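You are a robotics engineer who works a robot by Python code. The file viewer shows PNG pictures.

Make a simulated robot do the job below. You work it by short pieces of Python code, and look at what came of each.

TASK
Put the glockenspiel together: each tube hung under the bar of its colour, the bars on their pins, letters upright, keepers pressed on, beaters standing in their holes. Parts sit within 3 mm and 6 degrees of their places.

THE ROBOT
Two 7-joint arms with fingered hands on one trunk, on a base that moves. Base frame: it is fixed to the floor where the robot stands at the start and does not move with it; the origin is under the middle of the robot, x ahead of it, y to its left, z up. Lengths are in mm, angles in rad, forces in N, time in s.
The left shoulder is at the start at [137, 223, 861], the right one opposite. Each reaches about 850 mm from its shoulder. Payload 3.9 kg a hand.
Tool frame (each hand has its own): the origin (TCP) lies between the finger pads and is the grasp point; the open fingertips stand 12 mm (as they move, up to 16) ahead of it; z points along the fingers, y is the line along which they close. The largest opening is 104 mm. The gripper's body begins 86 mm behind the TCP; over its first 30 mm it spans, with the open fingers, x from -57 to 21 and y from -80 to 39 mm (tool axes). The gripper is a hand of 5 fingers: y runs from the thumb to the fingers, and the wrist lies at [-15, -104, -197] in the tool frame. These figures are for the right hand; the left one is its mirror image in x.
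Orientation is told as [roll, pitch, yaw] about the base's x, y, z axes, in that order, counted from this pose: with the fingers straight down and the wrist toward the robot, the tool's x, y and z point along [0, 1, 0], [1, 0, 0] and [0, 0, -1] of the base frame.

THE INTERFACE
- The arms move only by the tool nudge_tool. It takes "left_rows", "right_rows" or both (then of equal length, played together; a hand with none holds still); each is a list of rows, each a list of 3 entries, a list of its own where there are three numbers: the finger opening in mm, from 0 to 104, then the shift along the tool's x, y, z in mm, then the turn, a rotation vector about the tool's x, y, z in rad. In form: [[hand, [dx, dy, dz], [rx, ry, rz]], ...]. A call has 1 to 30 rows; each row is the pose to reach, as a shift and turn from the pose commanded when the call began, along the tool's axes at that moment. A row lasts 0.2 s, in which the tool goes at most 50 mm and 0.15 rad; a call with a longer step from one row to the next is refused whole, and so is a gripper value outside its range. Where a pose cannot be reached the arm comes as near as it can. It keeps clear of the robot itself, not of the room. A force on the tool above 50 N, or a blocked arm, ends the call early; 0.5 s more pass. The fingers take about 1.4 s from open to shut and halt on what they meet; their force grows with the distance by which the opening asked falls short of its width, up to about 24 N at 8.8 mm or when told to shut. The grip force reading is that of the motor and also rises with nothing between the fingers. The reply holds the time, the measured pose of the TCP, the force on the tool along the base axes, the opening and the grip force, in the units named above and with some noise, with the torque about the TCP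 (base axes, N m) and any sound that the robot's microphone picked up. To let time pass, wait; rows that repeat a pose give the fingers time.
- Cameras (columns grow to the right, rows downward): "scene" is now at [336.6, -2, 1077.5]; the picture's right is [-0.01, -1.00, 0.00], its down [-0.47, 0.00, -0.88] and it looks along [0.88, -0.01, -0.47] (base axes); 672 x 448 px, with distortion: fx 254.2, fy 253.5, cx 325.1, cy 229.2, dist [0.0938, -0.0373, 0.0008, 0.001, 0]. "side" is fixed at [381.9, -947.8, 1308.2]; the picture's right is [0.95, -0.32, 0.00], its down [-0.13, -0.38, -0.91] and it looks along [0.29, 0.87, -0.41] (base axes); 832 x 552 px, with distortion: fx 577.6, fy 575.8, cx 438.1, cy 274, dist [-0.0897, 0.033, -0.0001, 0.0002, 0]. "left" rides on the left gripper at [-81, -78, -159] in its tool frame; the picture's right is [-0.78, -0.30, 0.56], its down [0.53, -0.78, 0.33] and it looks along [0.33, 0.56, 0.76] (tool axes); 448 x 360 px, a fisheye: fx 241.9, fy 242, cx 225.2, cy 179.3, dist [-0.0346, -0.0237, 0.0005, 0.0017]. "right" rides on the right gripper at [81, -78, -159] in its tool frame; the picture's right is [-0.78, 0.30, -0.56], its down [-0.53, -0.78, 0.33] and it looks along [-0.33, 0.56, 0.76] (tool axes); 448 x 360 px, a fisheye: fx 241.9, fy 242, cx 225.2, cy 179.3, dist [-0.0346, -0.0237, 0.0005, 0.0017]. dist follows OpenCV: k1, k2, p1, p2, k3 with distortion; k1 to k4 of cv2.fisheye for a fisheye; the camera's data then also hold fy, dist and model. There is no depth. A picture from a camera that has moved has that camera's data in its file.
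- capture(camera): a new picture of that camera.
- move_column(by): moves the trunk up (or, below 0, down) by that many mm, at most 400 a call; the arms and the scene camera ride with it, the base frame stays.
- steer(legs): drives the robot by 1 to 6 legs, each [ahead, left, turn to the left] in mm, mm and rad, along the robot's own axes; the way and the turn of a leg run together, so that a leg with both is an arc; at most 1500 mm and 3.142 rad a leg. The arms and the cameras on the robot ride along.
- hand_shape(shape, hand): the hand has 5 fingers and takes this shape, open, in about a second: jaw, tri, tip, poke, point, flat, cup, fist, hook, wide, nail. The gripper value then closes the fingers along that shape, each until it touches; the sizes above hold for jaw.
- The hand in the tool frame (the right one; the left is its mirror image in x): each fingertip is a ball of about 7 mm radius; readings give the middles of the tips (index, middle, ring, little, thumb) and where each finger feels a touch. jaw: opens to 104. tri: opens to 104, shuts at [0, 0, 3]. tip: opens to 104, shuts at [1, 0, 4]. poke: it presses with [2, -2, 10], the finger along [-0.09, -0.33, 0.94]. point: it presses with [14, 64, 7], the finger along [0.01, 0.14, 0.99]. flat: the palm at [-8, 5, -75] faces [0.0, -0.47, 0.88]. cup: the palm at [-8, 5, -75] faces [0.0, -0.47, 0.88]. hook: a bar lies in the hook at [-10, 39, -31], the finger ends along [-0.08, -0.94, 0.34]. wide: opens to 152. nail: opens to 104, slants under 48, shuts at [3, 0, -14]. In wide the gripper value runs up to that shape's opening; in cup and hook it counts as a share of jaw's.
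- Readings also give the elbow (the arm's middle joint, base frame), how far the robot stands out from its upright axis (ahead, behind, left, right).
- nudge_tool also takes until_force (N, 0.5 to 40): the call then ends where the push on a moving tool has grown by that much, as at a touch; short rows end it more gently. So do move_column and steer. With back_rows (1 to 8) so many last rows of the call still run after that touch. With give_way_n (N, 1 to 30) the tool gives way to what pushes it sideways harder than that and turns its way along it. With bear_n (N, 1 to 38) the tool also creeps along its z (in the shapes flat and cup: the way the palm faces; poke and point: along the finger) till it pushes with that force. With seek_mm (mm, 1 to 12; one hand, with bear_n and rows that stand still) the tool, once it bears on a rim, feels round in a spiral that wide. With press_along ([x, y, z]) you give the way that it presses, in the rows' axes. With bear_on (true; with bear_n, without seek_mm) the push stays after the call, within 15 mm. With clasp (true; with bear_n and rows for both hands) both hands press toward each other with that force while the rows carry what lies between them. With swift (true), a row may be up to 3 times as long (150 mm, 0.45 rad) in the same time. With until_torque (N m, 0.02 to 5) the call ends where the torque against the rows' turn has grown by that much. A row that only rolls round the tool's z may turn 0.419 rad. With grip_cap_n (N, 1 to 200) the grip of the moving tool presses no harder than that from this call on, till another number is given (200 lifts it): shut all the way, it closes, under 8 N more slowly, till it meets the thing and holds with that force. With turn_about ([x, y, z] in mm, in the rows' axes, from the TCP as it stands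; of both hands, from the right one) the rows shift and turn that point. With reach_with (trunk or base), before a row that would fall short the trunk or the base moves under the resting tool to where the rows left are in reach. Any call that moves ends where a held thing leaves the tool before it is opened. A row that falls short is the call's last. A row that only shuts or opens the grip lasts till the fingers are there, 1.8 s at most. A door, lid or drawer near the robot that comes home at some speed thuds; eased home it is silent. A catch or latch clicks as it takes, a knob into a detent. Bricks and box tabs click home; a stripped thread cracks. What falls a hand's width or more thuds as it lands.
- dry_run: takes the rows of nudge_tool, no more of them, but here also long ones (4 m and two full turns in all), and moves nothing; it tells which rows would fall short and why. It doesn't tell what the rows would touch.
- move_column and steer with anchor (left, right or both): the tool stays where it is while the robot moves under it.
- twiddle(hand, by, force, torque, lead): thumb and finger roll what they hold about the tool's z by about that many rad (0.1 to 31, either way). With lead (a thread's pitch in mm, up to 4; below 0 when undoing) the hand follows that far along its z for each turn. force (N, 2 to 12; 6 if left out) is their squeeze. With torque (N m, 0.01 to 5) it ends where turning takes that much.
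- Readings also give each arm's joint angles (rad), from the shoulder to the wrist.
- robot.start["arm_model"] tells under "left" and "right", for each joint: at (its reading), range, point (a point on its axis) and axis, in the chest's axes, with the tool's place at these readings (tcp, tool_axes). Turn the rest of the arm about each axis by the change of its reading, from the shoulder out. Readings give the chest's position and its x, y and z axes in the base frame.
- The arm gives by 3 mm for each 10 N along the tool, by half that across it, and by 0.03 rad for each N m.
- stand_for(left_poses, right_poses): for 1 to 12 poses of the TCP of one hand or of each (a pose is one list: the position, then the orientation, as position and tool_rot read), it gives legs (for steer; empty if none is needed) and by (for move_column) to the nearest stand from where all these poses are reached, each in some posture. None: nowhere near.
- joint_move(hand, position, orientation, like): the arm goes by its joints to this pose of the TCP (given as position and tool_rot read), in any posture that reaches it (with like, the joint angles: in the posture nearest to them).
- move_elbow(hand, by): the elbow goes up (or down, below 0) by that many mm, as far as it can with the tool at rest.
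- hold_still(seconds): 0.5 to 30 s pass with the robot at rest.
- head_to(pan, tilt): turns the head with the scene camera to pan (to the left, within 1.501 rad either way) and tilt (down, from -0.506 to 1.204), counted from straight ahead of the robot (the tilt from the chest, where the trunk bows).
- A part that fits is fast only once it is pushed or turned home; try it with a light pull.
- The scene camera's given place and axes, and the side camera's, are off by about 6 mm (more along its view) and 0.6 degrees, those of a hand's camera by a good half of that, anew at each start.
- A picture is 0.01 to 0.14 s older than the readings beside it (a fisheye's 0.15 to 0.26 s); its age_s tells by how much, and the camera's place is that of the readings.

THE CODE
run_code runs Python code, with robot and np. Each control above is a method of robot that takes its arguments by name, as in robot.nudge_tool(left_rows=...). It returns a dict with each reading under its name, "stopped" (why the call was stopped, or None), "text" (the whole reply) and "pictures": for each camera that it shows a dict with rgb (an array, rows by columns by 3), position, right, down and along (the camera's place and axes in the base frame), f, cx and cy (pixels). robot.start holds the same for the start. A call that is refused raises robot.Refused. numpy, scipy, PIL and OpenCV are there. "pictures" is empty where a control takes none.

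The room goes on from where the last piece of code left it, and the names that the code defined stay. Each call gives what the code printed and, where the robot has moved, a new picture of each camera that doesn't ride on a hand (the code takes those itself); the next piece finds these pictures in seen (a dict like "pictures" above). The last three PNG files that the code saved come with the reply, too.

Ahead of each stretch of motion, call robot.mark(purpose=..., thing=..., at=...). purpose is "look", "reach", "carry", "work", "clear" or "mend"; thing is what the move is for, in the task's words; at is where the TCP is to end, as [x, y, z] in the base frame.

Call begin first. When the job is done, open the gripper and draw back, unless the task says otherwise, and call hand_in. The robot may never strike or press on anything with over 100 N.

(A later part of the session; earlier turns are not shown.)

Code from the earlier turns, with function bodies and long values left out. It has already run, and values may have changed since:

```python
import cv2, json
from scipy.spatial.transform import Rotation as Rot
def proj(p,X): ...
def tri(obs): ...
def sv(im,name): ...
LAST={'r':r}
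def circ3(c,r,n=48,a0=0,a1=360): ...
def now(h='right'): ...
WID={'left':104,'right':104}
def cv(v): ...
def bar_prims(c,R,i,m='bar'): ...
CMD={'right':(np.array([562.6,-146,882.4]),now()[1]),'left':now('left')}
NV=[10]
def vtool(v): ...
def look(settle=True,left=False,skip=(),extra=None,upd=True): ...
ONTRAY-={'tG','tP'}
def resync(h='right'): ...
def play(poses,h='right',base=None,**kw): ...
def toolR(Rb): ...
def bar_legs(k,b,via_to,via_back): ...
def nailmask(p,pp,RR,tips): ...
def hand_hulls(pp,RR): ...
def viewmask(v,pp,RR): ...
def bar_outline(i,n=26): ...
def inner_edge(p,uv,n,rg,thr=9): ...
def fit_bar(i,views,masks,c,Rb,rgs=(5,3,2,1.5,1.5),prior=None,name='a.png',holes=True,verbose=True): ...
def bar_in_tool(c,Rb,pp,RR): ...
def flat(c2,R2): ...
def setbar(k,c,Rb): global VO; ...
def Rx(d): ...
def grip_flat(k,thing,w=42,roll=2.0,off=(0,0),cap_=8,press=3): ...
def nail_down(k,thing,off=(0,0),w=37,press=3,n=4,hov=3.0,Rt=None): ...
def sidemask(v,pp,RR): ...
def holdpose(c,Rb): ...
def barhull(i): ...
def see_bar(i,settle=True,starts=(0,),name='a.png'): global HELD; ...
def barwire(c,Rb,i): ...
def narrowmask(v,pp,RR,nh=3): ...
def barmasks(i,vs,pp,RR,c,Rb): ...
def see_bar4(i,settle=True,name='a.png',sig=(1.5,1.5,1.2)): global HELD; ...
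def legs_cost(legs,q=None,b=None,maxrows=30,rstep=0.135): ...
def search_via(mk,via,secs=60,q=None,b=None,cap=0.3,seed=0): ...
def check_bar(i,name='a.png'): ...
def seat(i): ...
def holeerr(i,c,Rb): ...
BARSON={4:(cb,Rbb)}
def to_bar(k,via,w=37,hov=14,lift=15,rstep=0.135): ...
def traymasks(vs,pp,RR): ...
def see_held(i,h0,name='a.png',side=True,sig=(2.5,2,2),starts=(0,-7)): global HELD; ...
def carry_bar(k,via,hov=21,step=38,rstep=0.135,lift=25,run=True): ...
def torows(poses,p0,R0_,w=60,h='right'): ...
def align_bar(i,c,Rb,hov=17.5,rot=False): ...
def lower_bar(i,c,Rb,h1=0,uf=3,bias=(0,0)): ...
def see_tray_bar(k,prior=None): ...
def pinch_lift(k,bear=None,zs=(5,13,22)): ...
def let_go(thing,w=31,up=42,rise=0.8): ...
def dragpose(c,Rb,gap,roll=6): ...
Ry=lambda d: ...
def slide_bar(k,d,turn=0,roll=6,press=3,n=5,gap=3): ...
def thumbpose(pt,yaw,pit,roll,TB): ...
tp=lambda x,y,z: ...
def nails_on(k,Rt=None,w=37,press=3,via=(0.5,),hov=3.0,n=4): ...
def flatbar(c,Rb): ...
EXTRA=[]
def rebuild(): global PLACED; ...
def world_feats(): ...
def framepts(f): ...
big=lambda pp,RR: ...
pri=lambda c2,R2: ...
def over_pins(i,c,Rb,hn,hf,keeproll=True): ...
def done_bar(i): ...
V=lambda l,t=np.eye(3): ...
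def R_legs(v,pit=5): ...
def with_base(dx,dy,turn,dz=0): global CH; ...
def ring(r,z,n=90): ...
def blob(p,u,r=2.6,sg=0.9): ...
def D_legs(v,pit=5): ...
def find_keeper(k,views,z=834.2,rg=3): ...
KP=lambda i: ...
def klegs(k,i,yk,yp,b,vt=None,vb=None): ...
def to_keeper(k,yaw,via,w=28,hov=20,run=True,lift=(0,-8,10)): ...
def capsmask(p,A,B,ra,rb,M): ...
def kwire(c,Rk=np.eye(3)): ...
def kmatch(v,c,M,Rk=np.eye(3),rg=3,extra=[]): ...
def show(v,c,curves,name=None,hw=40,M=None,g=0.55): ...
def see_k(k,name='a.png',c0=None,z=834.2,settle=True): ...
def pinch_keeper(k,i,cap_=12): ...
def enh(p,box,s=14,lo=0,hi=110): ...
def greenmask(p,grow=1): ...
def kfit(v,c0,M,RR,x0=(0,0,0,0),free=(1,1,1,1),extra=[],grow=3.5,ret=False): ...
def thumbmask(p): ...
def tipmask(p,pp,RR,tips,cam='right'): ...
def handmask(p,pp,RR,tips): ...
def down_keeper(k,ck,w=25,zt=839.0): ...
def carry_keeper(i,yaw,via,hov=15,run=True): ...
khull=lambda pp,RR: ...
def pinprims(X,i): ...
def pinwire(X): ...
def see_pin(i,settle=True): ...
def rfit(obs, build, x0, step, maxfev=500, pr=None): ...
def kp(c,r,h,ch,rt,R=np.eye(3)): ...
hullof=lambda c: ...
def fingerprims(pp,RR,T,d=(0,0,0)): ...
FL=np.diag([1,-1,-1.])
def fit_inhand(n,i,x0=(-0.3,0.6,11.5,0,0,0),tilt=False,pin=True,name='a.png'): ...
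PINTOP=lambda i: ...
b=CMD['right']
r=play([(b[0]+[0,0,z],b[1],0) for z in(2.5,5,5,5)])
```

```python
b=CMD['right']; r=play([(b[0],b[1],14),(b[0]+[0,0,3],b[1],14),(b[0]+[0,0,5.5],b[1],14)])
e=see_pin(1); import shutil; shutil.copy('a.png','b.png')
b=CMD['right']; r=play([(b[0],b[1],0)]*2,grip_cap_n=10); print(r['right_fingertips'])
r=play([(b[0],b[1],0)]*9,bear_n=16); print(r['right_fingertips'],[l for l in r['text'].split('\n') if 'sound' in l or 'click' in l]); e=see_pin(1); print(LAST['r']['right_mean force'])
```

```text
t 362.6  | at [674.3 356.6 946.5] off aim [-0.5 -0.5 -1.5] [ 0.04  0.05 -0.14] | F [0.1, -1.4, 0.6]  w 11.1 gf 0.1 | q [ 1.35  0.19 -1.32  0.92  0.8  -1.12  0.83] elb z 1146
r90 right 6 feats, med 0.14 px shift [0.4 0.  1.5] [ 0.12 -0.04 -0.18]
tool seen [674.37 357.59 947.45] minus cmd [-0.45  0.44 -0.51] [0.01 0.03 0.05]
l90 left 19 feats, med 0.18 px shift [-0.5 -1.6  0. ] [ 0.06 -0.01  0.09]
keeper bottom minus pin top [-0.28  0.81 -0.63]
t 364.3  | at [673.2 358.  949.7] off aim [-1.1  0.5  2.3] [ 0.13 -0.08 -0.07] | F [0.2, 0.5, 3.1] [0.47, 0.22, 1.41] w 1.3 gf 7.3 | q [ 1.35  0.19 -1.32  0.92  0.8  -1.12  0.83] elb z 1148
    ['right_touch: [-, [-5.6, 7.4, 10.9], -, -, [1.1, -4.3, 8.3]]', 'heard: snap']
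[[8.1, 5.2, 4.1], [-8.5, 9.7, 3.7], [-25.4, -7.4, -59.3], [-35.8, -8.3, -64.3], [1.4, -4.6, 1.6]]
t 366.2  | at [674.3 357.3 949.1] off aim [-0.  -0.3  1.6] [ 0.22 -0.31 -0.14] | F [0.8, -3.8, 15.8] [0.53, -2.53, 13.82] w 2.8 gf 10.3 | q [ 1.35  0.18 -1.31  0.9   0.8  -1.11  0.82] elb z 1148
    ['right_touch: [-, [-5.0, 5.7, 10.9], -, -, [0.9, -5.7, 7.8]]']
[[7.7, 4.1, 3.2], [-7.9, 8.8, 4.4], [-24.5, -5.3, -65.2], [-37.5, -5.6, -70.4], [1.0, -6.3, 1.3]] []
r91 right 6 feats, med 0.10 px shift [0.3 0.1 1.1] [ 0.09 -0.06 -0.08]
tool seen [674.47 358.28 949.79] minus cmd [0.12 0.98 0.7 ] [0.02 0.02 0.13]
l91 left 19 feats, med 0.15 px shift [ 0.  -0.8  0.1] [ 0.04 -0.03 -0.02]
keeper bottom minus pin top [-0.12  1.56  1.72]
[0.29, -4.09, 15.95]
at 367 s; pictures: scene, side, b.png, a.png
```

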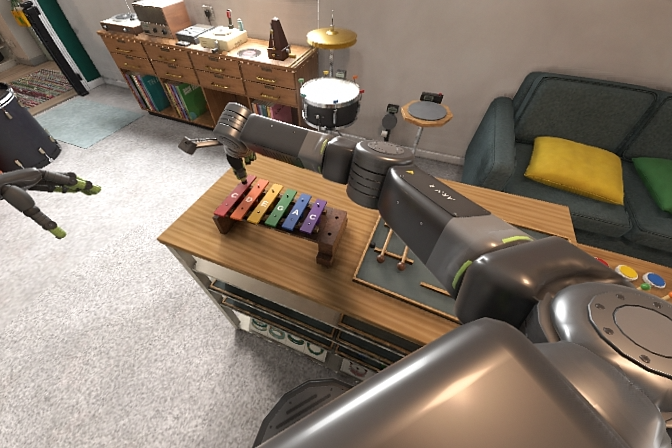

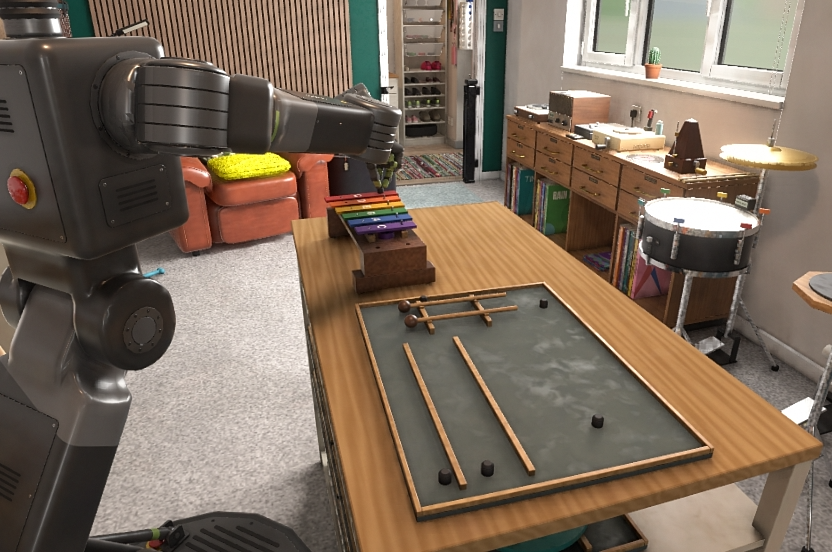

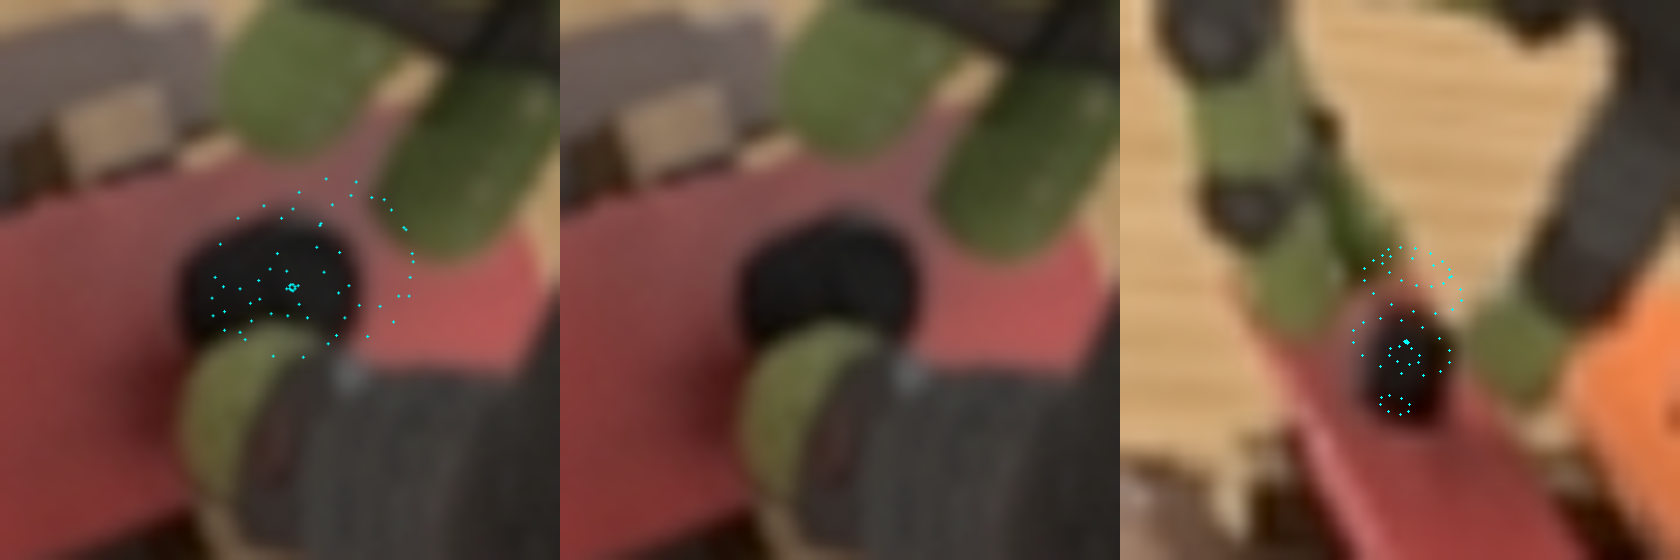

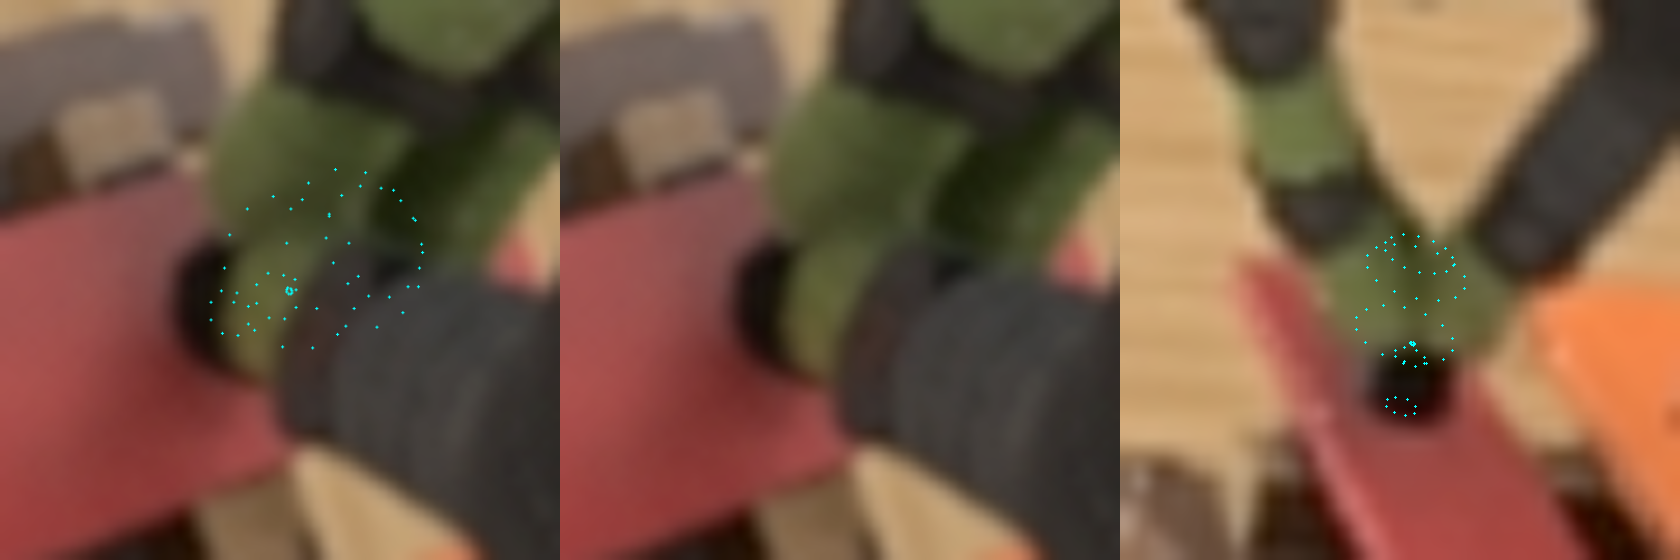

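```python
def clear_keeper(F,w=25,up=24):
    b=CMD['right']; robot.mark(purpose='clear',thing='keeper',at=(b[0]+[0,0,up]).round(1).tolist()); s=0.85*F
    r=play([(b[0]+[0,0,s*0.8],b[1],WID['right']),(b[0]+[0,0,s+1],b[1],w),(b[0]+[0,0,s+up*0.45],b[1],w),(b[0]+[0,0,s+up],b[1],w)]); resync(); return r
def check_keeper(i,name='a.png'):
    X=np.r_[PINTOP(i)[:2],925.2]; v=look(left=True,extra=lambda pp,RR:[hullof(X+[0,0,7])]); pp,RR=vtool(v); vl=LAST['vl']; env=bar_prims(*flatbar(*BARSON[i-1]),i-1)
    x=rfit([(v,hullof(X+[0,0,7]),LAST['mask'],2.5),(vl,hullof(X+[0,0,7]),greenmask(cv(vl)[1]) if i!=4 else None,2)],lambda x,v:kp(X+x,7.1,14,3.5,4.6)+env,[0,0,0.5],[.7,.7,.7],maxfev=150)
    print('keeper',i,'foot minus pin/bar',x.round(2),'z',(X+x)[2].round(1)); c=X+x+[0,0,7]
    sv(np.hstack([show(v,c,kwire(c),hw=30,g=0.8),show(vl,c,kwire(c),hw=20,g=0.8)]),name); EXTRA.extend(kp(X+x,7.1,14,3.5,4.6)); rebuild(); return X+x
r=clear_keeper(16); KON={1:check_keeper(1)}
to_keeper('k1',30,[(730,150,965,40),(835,-70,900,32)],w=25,hov=18,run=False,lift=None)
```

```text
t 368.0  | at [674.1 356.8 976.3] off aim [ -0.3  -1.5 -11.1] [-0.45  0.2  -0.08] | F [-0.1, 1.0, 0.2]  w 24.7 gf 0.1 | q [ 1.38  0.19 -1.29  0.95  0.82 -1.18  0.81] elb z 1159
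r92 right 10 feats, med 0.18 px shift [-0.  -0.5  1.1] [-0.02  0.04 -0.05]
tool seen [673.62 357.04 977.4 ] minus cmd [-0.53  0.29  1.12] [-0.07 -0.02 -0.02]
l92 left 21 feats, med 0.20 px shift [ 0.7 -0.3  0.7] [ 0.05 -0.08 -0.01]
keeper 1 foot minus pin/bar [-6.99  2.1   4.47] z 929.7
  k1       rows 16 err 0.1 margin 0.63 (j2) maxstep 0.16 elbow z 1139..1177 end 1171 q [ 0.92  1.4  -1.31  1.53  1.04 -0.62  0.71]
16 every row is in reach
at 369 s; pictures: scene, side, a.png
```

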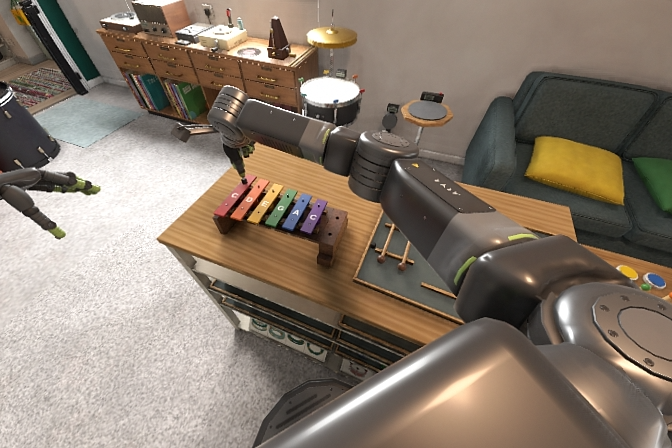

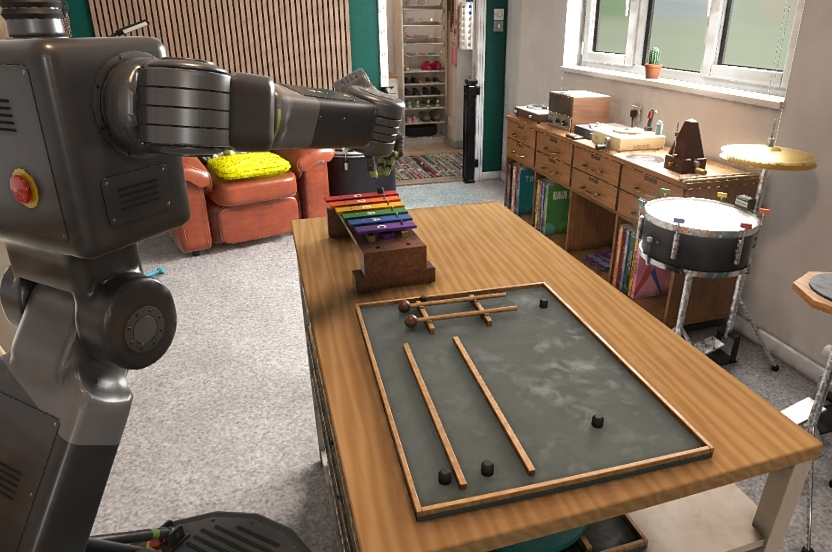

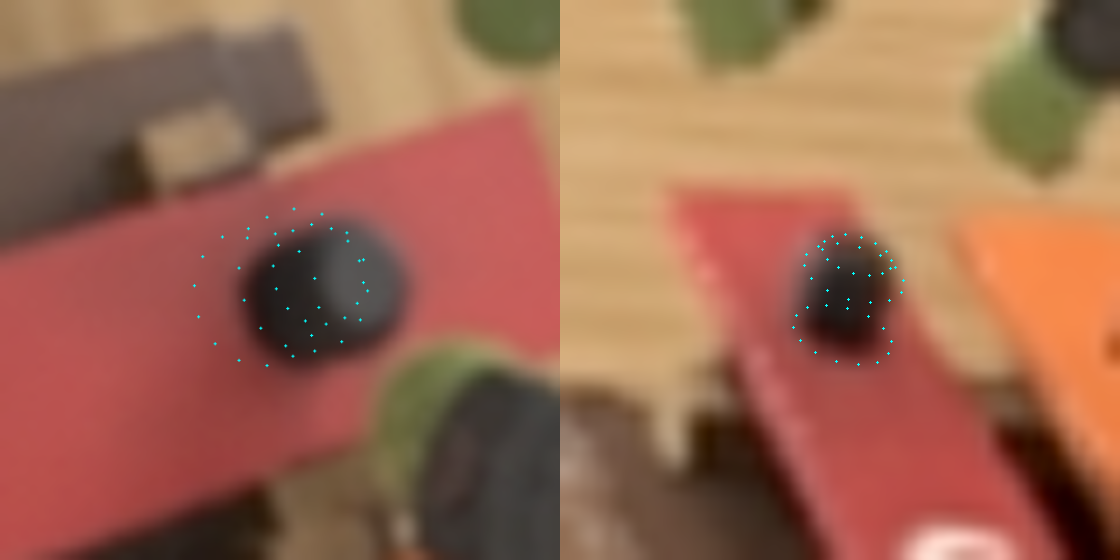

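```python
EXTRA.clear()
def check_keeper(i,name='a.png',new=True):
    X=np.r_[PINTOP(i)[:2],925.2]; c=X+[0,0,7]
    if new: look(left=True,extra=lambda pp,RR:[hullof(c)])
    v,vl=LAST['v'],LAST['vl']; env=bar_prims(*flatbar(*BARSON[i-1]),i-1); ob=[]
    for x,M in((v,LAST['mask']),(vl,None)):
        m=kmatch(x,c,M,rg=1,extra=env)
        if m: ob.append((cv(x)[1],m[0])); print(x,(m[0]-proj(cv(x)[1],c)[0]).round(2),round(m[1],3))
    if len(ob)==2: print('keeper',i,'minus nominal',(tri(ob)[0]-c).round(2))
    sv(np.hstack([show(v,c,kwire(c),hw=30,g=0.8),show(vl,c,kwire(c),hw=20,g=0.8)]),name); EXTRA.extend(kp(X,7.1,14,3.5,4.6)); rebuild(); return X
KON={1:check_keeper(1,new=False,name='b.png')}
r=to_keeper('k1',30,[(730,150,965,40),(835,-70,900,32)],w=25,hov=18,lift=None); ck=see_k('k1')
```

```text
l92 [ 0.13 -0.31] 0.018
  k1       rows 16 err 0.1 margin 0.63 (j2) maxstep 0.16 elbow z 1139..1177 end 1171 q [ 0.92  1.4  -1.31  1.53  1.04 -0.62  0.71]
16 every row is in reach
t 372.9  | at [ 857.4 -128.8  858.9] off aim [-1.6 -1.5  1.8] [ 0.05  0.   -0.03] | F [-0.4, -0.3, -1.0]  w 24.7 gf 0.1 | q [ 0.85  1.4  -1.24  1.54  1.01 -0.62  0.72] elb z 1174
r93 no features
tool seen [ 857.53 -128.87  858.95] minus cmd [-1.42 -1.5   1.85] [ 0.07  0.   -0.01]
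keeper [ 859.8 -127.3  834.2] cost 0.107 in tool [ 0.21  2.72 24.75]
at 373 s; pictures: scene, side, b.png, a.png
```

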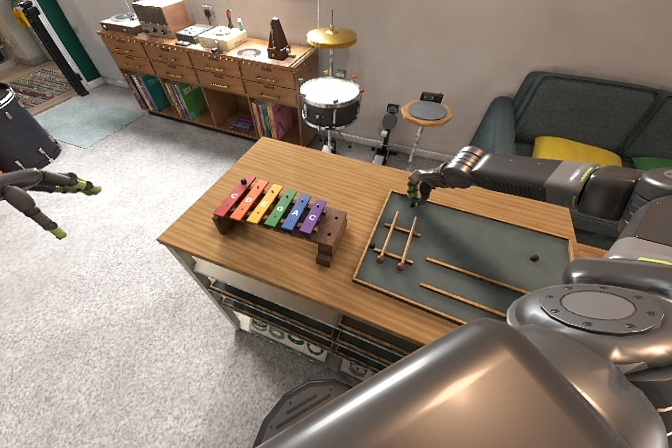

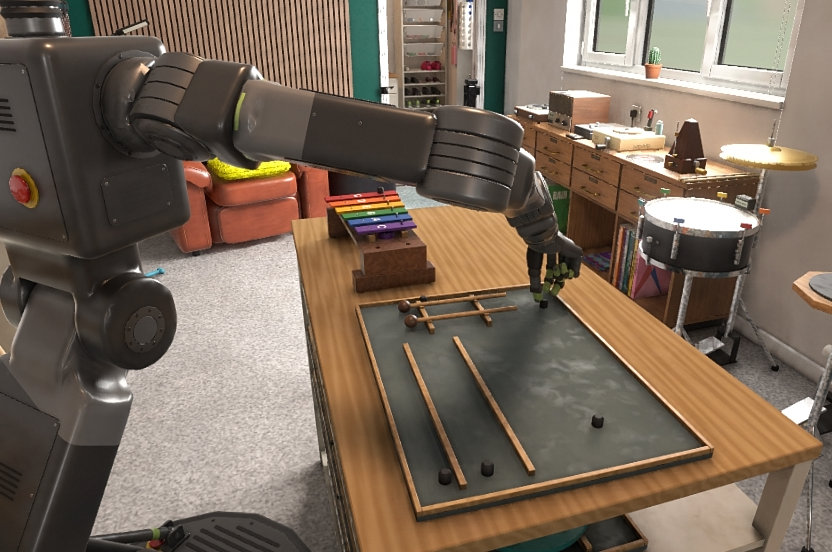

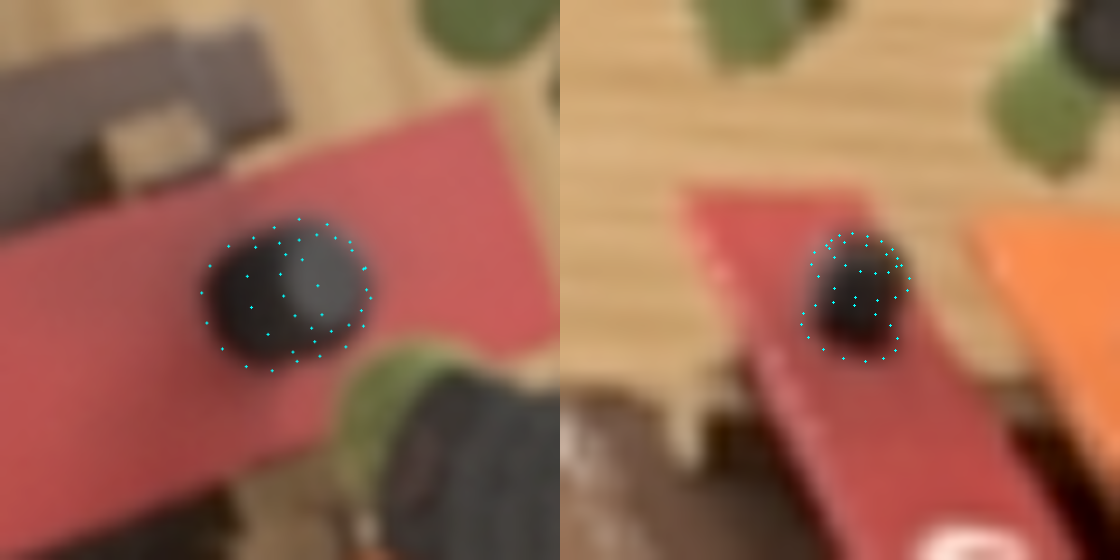

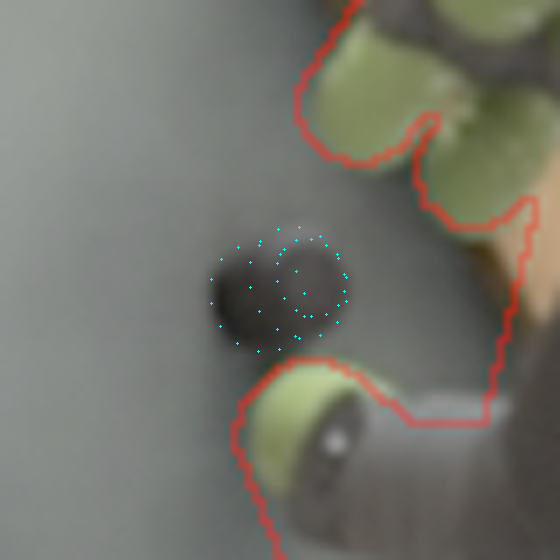

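```python
TIP=np.array([-1.3,1.0,3.2])
def grip_keeper(k,ck,i,rise=2.0,cap_=7,w=25):
    r=down_keeper(k,ck,w=w,zt=838.6); b=CMD['right']; z0=b[0][2]
    r=play([(b[0]+[0,0,rise],b[1],w)]+[(b[0]+[0,0,rise],b[1],0)]*3,grip_cap_n=cap_); print(r['right_fingertips'],'raised',round((now()[0][2]+r['right_position'][2])/2-z0,1))
    t=r.get('right_touch'); assert t and all(t[j] is not None for j in(0,1,4)),'not three contacts'
    ONTRAY.discard(k); robot.mark(purpose='carry',thing='keeper',at=(PINTOP(i)+[0,0,4]).round(1).tolist()); b=CMD['right']
    r=play([(b[0]+[0,0,z],b[1],0) for z in(6,18,34)]); assert r.get('right_touch'),'lost'; return r
r=grip_keeper('k1',ck,2)
r=carry_keeper(2,40,[(815,-50,930,33),(720,130,978,38)],hov=14); e=see_pin(2); x=fit_inhand(NV[0],2,x0=(-2,1.2,13.8,-1,.3,.4),name='b.png')
```

```text
t 375.1 STOP stopped in row 4 (right hand): the force on the tool changed by as much as was asked; the commanded pose now l | at [ 860.  -126.2  840. ] off aim [1.8 0.5 1.4] [-0.   -0.02 -0.1 ] | F [0.5, 0.7, 1.0]  w 24.8 gf 0.1 | q [ 0.89  1.37 -1.32  1.5   0.99 -0.58  0.75] elb z 1169
    ['right_touch: [-, -, -, -, [4.0, -24.3, 12.9]]']
t 376.3  | at [ 859.4 -124.6  842.3] off aim [-0.6  1.6  0.4] [-0.04  0.06 -0.05] | F [0.6, -0.6, 0.2] [-0.02, -0.08, 0.38] w 5.9 gf 4.8 | q [ 0.9   1.37 -1.32  1.5   0.99 -0.58  0.75] elb z 1168
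    ['right_touch: [[4.7, 4.8, 4.4], [-5.0, 3.9, 3.5], -, -, [0.0, -8.5, 3.4]]']
[[9.8, 8.8, 3.8], [-8.6, 8.2, 3.7], [-24.8, -6.8, -55.8], [-35.9, -8.1, -62.6], [-0.1, -13.3, 3.1]] raised 2.4
t 377.5  | at [ 858.9 -127.   875.8] off aim [-1.1 -0.8 -0.2] [-0.02 -0.02  0.01] | F [1.1, -0.1, 0.3]  w 5.7 gf 6.2 | q [ 0.94  1.42 -1.29  1.56  1.04 -0.66  0.7 ] elb z 1183
    ['right_touch: [[6.2, 5.4, 4.6], [-5.3, 5.4, 3.6], -, -, [-0.4, -7.0, 2.8]]']
  carry    rows 15 err 0.1 margin 0.65 (j6) maxstep 0.13 elbow z 1137..1179 end 1137 q [ 1.33  0.34 -1.28  1.2   0.74 -1.28  0.98]
15 every row is in reach
t 381.7  | at [671.8 310.8 960.3] off aim [-0.5  0.8 -1.8] [-0.06  0.3  -0.18] | F [-1.1, 0.0, -0.4]  w 5.3 gf 6.7 | q [ 1.31  0.33 -1.28  1.2   0.73 -1.28  0.99] elb z 1138
    ['right_touch: [[5.0, 5.1, 3.8], [-4.4, 3.9, 4.5], -, -, [0.4, -6.5, 3.5]]']
r94 right 10 feats, med 0.20 px shift [0.6 0.  1.3] [ 0.09  0.01 -0.13]
tool seen [672.01 311.71 961.08] minus cmd [-0.33  1.78 -0.99] [-0.09  0.26 -0.04]
l94 left 19 feats, med 0.16 px shift [ 1.4 -0.4  0.3] [ 0.02 -0.06  0.  ]
keeper bottom minus pin top [-0.39  1.76 13.01]
94 keeper bottom in tool [-0.98 -0.08 14.61] fingers off [-2.09  0.73  0.2 ] [] minus pin [-2.03  1.71 10.9 ]
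at 382 s; pictures: scene, side, a.png, b.png
```

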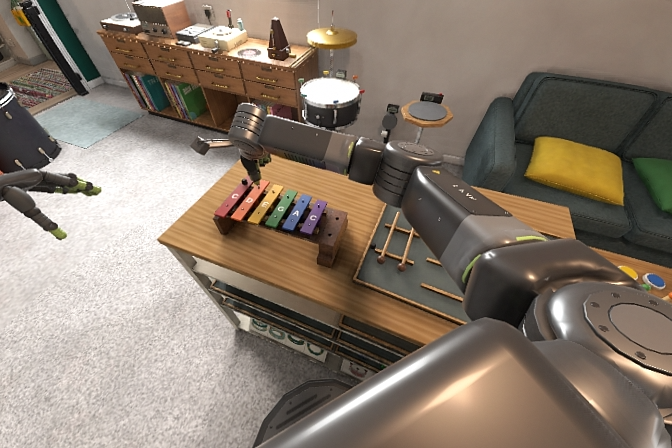

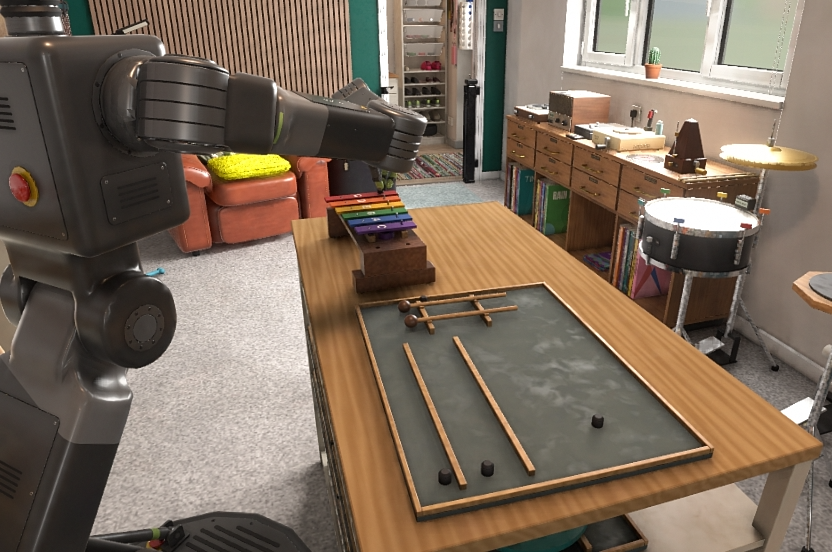

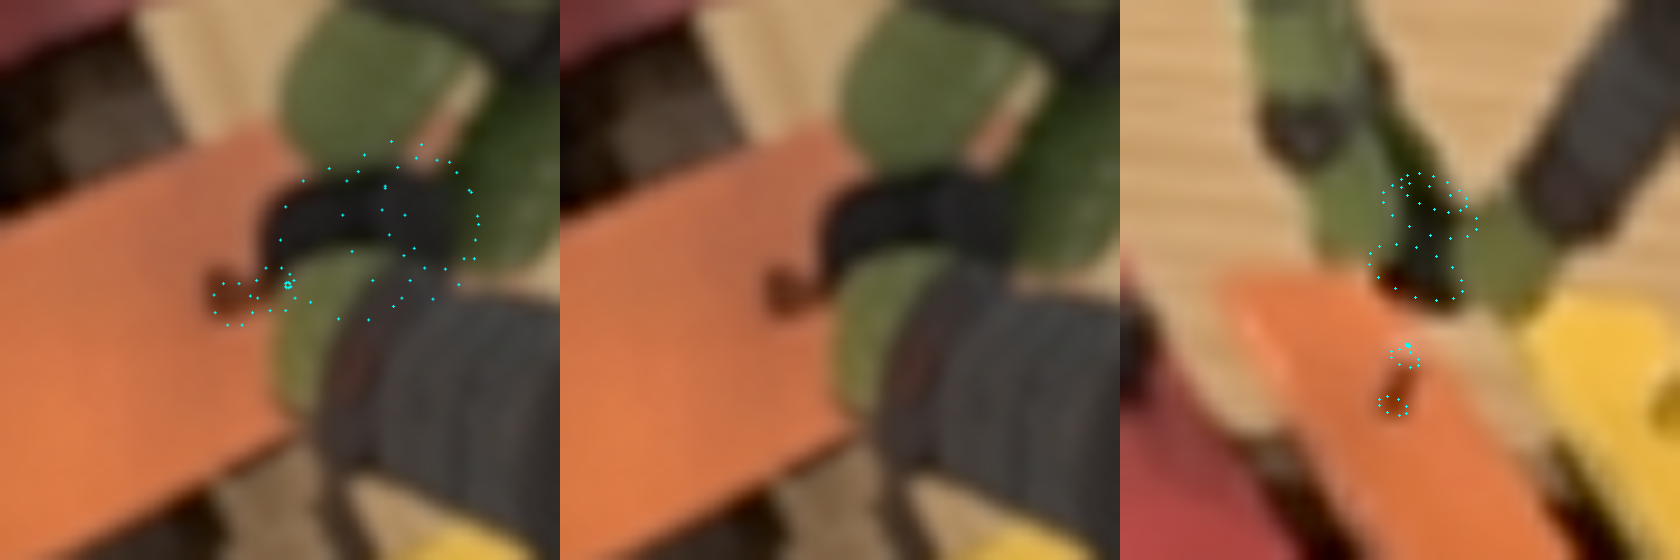

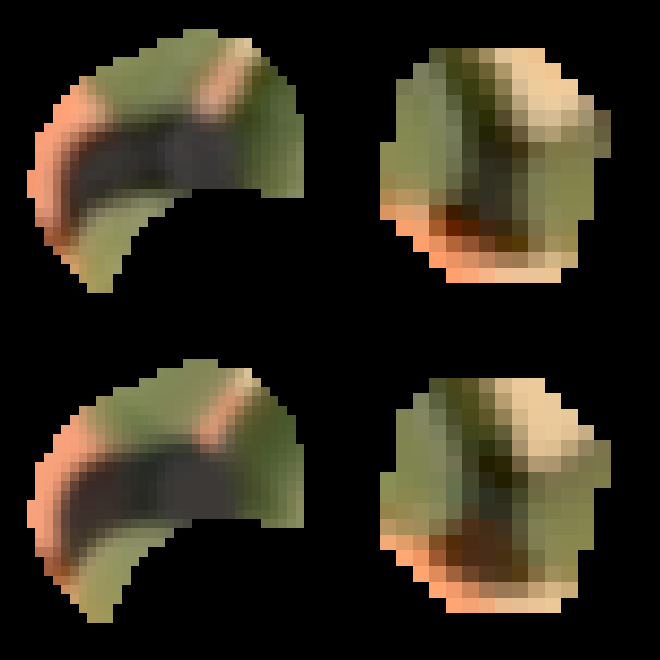

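```python
T3=np.array([[9.3,8.3,4.0],[-8.6,8.4,3.8],[0,-12.6,3.0]])
def fit_inhand(n,i,x0=(-1.5,0.5,14.5,-1,.3,.4),tilt=False,name='b.png'):
    vr,vl='r%d'%n,'l%d'%n; pp,RR=vtool(vr); X=PINTOP(i); env=pinprims(X,i)
    def build(x,v):
        Rk=RR@(Rot.from_rotvec(np.radians([x[6]*4,x[7]*4,0])).as_matrix() if tilt else np.eye(3))@FL
        return kp(pp+RR@x[:3],7.1,14,3.5,4.6,Rk)+fingerprims(pp,RR,T3,x[3:6])+env
    hull=np.vstack([pp+circ3([-1,0.5,z],7.5,12)@RR.T for z in(-1,14.5)])
    M=np.zeros((360,448),np.uint8); cv2.fillPoly(M,[np.array([(212,232),(216,224),(222,220),(250,222),(250,260),(208,260)])],1)
    x0=list(x0)+([0,0] if tilt and len(x0)==6 else [])
    x=rfit([(vr,hull,M>0,3.5),(vl,hull,None,2.5)],build,x0,[.7]*len(x0),pr=lambda x:1.0*((x[3:6]-[-1.1,.3,.4])**2).sum(),maxfev=600); sv(LAST['kimg'],name); print(n,'keeper bottom in tool',x[:3].round(2),'fingers off',x[3:6].round(2),x[6:].round(2)*4,'minus pin',(pp+RR@x[:3]-PINTOP(i)).round(2)); return x
x=fit_inhand(94,2); x2=fit_inhand(94,2,x0=x,tilt=True,name='c.png')
```

```text
94 keeper bottom in tool [-0.82  0.02 14.33] fingers off [-2.21  1.5   0.4 ] [] minus pin [-2.06  1.9  11.18]
94 keeper bottom in tool [-0.7  -0.24 14.22] fingers off [-2.06  1.22  0.14] [1.24 1.08] minus pin [-2.33  1.83 11.3 ]
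at 382 s; pictures: b.png, c.png
```

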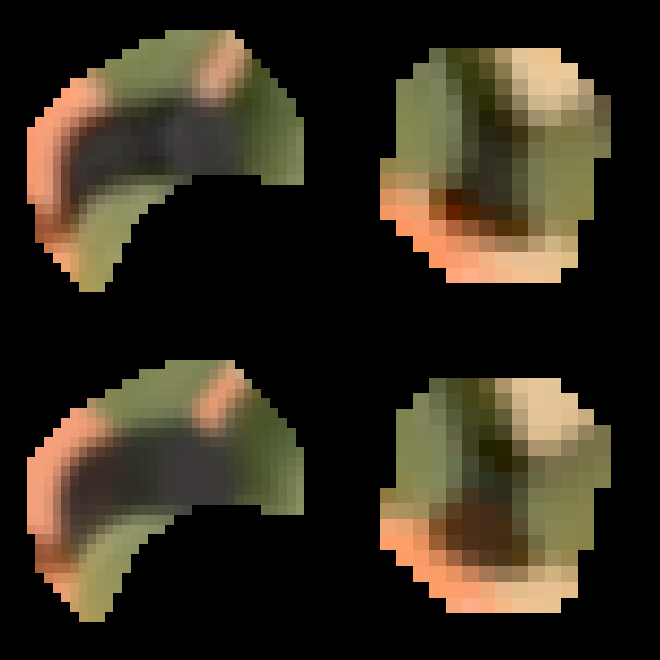

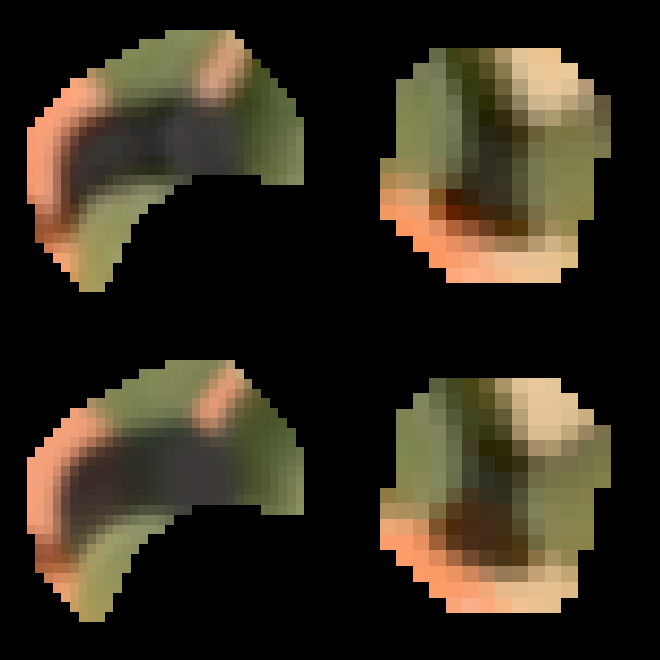

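```python
print([PINTOP(i).round(1) for i in range(1,7)])
```

```text
[array([676.9, 356.2, 935.6]), array([674.6, 309.2, 935.6]), array([672.4, 262.1, 935.6]), array([669.2, 215. , 935.6]), array([667.4, 168. , 935.6]), array([664.7, 120.9, 935.6])]
at 382 s; pictures: none, as the robot has not moved
```

```python
HK=np.array([-0.9,0.0,14.4])
b=CMD['right']; d=b[0]+b[1]@HK-(PINTOP(2)+[0,0.3,0]); print(d)
robot.mark(purpose='carry',thing='keeper',at=(b[0]-d-[0,0,10]).round(1).tolist())
s=np.array([-d[0]*0.8,-d[1]*0.8,-(d[2]-3.5)])
r=play([(b[0]+s*[0.7,0.7,0.55],b[1],0),(b[0]+s,b[1],0)])
d=see_pin(2)
```

```text
[-2.03  1.53 11.11]
t 383.0  | at [673.9 309.5 953.1] off aim [ 0.3 -1.  -0.4] [-0.03 -0.05 -0.2 ] | F [-0.5, -0.4, 0.2]  w 6.9 gf 7.0 | q [ 1.3   0.34 -1.28  1.19  0.72 -1.26  0.99] elb z 1136
    ['right_touch: [[6.8, 5.7, 3.4], [-4.9, 4.0, 3.9], -, -, [0.5, -6.9, 3.0]]']
r95 right 6 feats, med 0.15 px shift [-0.8  0.3 -0.3] [ 0.04  0.02 -0.31]
tool seen [673.47 310.55 953.4 ] minus cmd [-0.17  0.06 -0.07] [-0.11 -0.12  0.06]
l95 left 19 feats, med 0.15 px shift [ 1.4 -0.6  0.1] [ 0.03 -0.07 -0.03]
keeper bottom minus pin top [-0.54  0.64  3.44]
at 384 s; pictures: scene, side, a.png
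```

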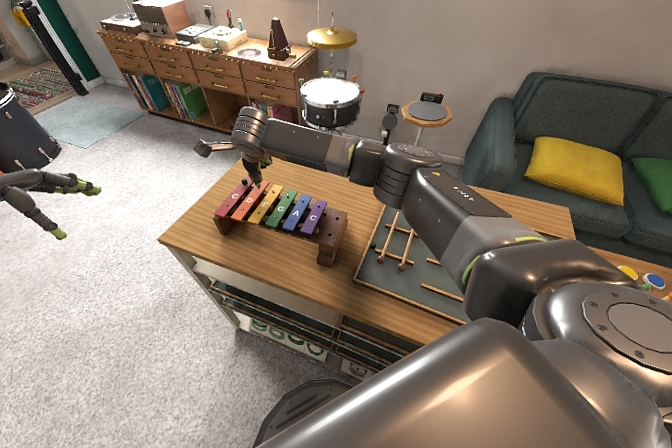

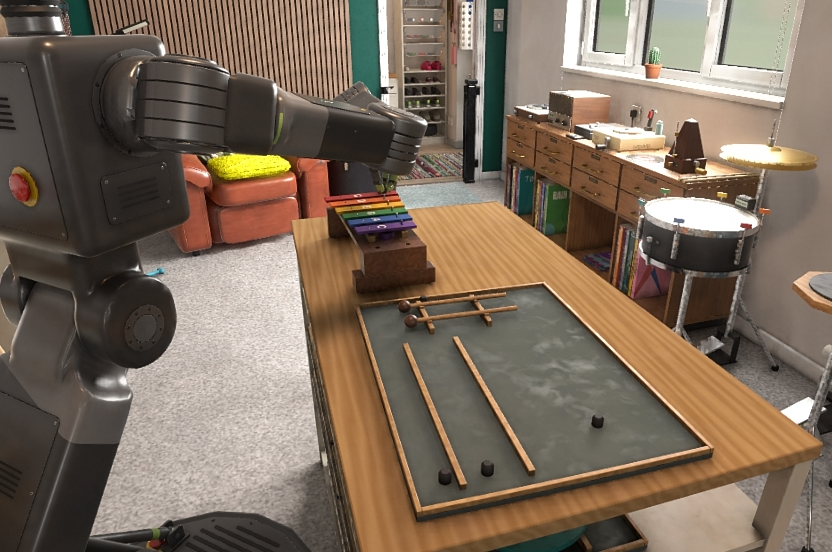

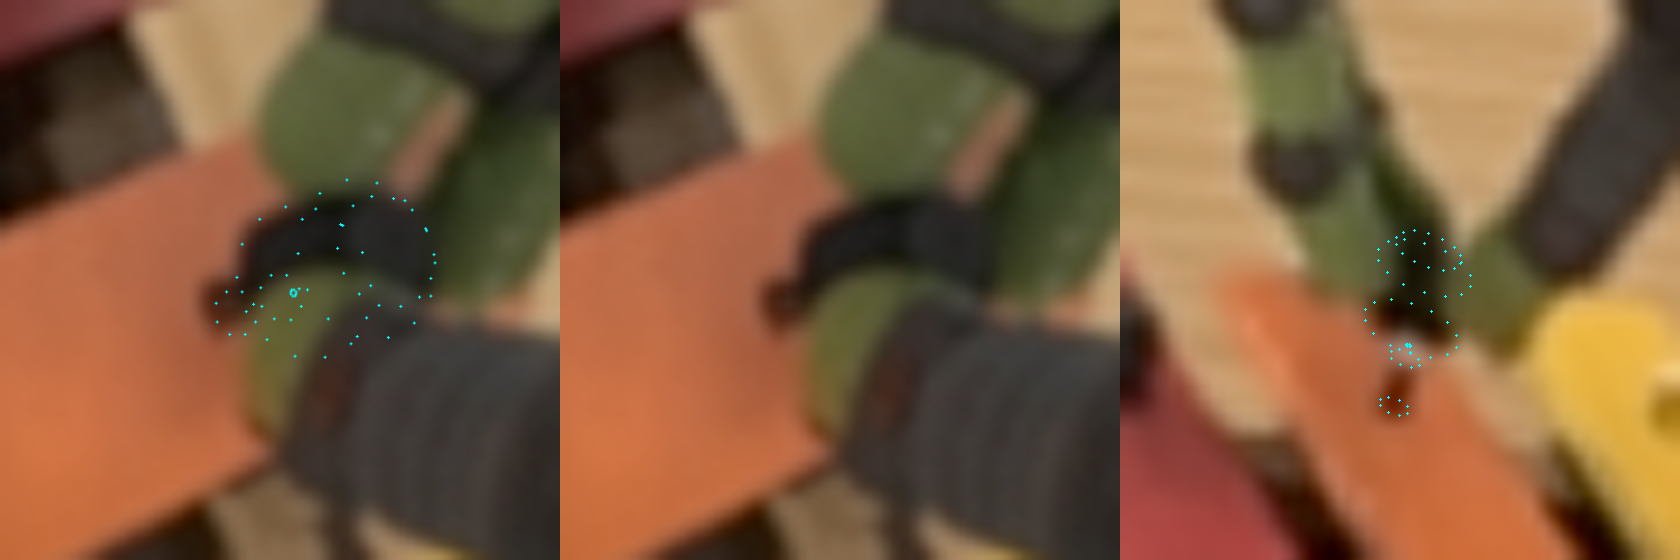

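```python
b=CMD['right']; s=np.array([0.35,-0.25,0])
r=play([(b[0]+s+[0,0,-z],b[1],0) for z in(2,4.5,7,10,12.5,14.5)],until_force=3)
d=see_pin(2)
```

```text
t 385.1  | at [674.4 309.1 938.6] off aim [ 0.6 -1.3 -0.3] [ 0.19  0.04 -0.27] | F [0.0, 1.1, 1.3]  w 5.8 gf 4.9 | q [ 1.27  0.33 -1.28  1.18  0.7  -1.24  0.99] elb z 1133
    ['right_touch: [[5.9, 4.5, 4.1], [-5.3, 3.7, 3.6], -, -, [0.8, -7.2, 2.5]]']
r96 right 6 feats, med 0.37 px shift [-0.  -0.4  1.7] [0.03 0.07 0.04]
tool seen [674.46 309.26 939.52] minus cmd [ 0.64 -1.04  0.61] [ 0.2  -0.02 -0.32]
l96 left 17 feats, med 0.18 px shift [ 1.1 -0.7  0.3] [ 0.05 -0.1  -0.01]
keeper bottom minus pin top [  0.45  -0.61 -10.45]
at 386 s; pictures: scene, side, a.png
```

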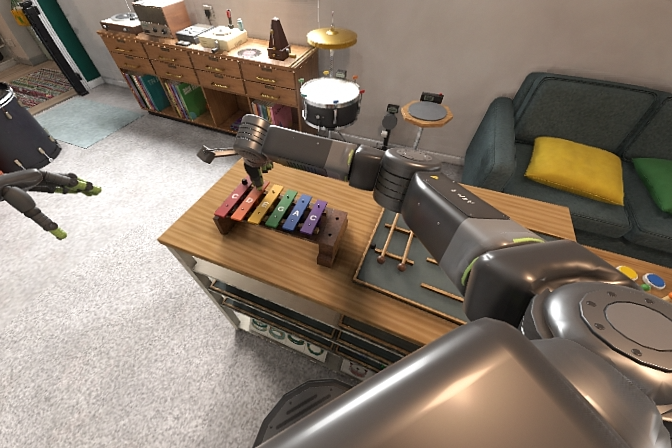

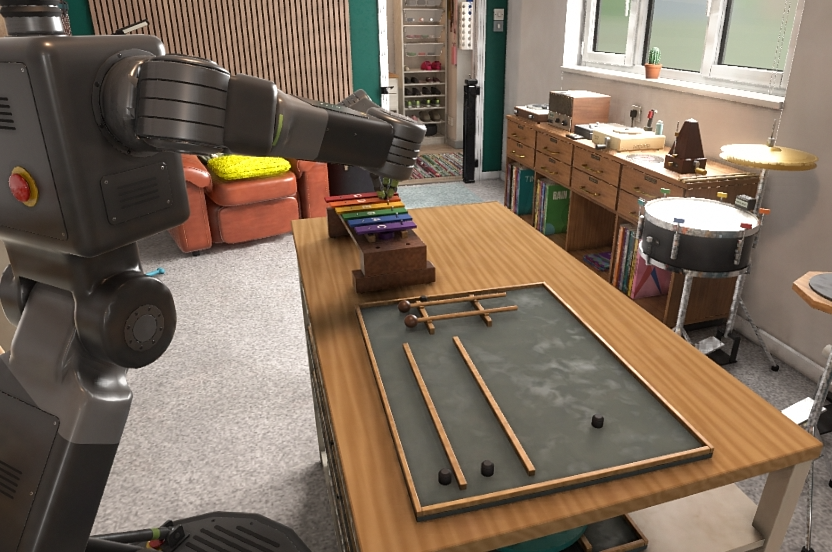

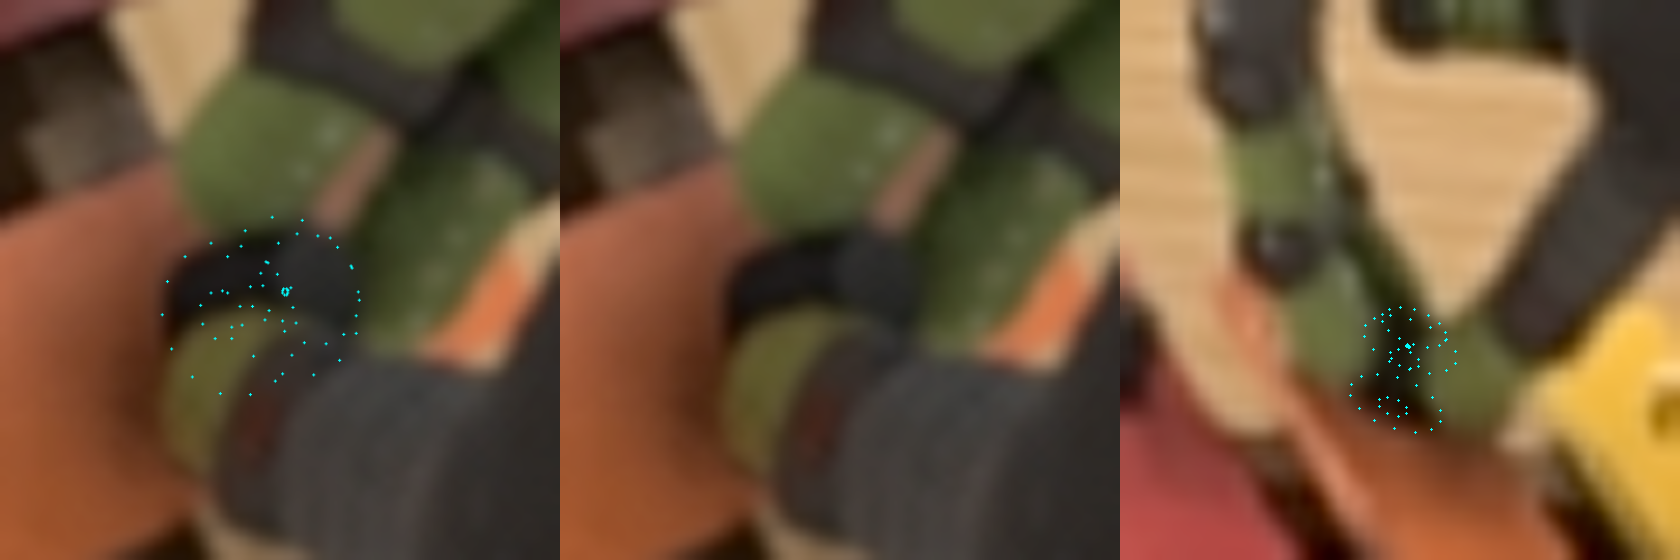

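```python
b=CMD['right']; robot.mark(purpose='work',thing='keeper',at=(b[0]-[0,0,1]).round(1).tolist())
r=play([(b[0],b[1],0)]*4,bear_n=7)
print(r['text'])
```

```text
t 386.8  | at [673.8 310.2 937.2] off aim [-0.6  0.9 -2.3] [-0.03  0.1   0.15] | F [-2.4, 0.0, 5.1] [-1.53, 0.25, 3.65] w 6.6 gf 7.3 | q [ 1.27  0.33 -1.28  1.18  0.7  -1.23  0.99] elb z 1128
    ['right_touch: [[4.5, 4.8, 4.1], [-5.1, 2.8, 3.3], -, -, [1.1, -7.0, 2.2]]', 'heard: snap']
clock: 386.8
left_position: [392.4, 545.9, 1021.0]
left_tool_rot: [-0.538, -0.079, 0.297]
left_force: [-0.5, -0.3, -0.5]
left_mean force: [-0.11, -0.01, 0.19]
left_moment: [0.02, 0.05, 0.0]
left_grip_width: 103.7
left_grip_force: 0.1
left_shape: jaw
left_fingertips: [[-6.2, 57.4, 3.5], [10.4, 59.4, 3.7], [27.9, 60.8, 0.5], [43.0, 57.5, -19.0], [0.2, -59.1, 2.0]]
left_joint angles: [1.351, 0.682, -1.162, 0.782, 2.044, -1.189, -0.435]
left_elbow: [42.2, 397.8, 1166.4]
right_position: [674.0, 309.8, 938.0]
right_tool_rot: [0.002, 0.002, 0.693]
right_force: [-2.4, 0.0, 5.1]
right_mean force: [-1.53, 0.25, 3.65]
right_moment: [-0.02, 0.01, 0.02]
right_grip_width: 6.6
right_grip_force: 7.3
right_shape: tri
right_fingertips: [[9.1, 8.0, 4.2], [-8.9, 7.4, 3.9], [-25.8, -4.8, -64.8], [-37.0, -4.6, -70.3], [0.5, -10.4, 1.8]]
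right_touch: [[4.5, 4.8, 4.1], [-5.1, 2.8, 3.3], -, -, [1.1, -7.0, 2.2]]
right_joint angles: [1.269, 0.333, -1.283, 1.18, 0.702, -1.232, 0.991]
right_elbow: [594.8, -76.2, 1127.8]
right joints allow a turn about the tool's z of: [1.047, -1.396]
trunk travel left (down, up): [-334.0, 57.0]
robot x, y, heading: [153.2, -87.0, 0.808]
stands out: [708.0, 344.0, 490.0, 387.0]
chest position: [133.9, -105.2, 1222.0]
chest axes: [[0.6899, 0.7237, -0.0144], [-0.7238, 0.69, -0.0014], [0.0089, 0.0113, 0.9999]]
head pan, tilt: [-0.452, 0.88]
heard: snap
at 387 s; pictures: scene, side
```

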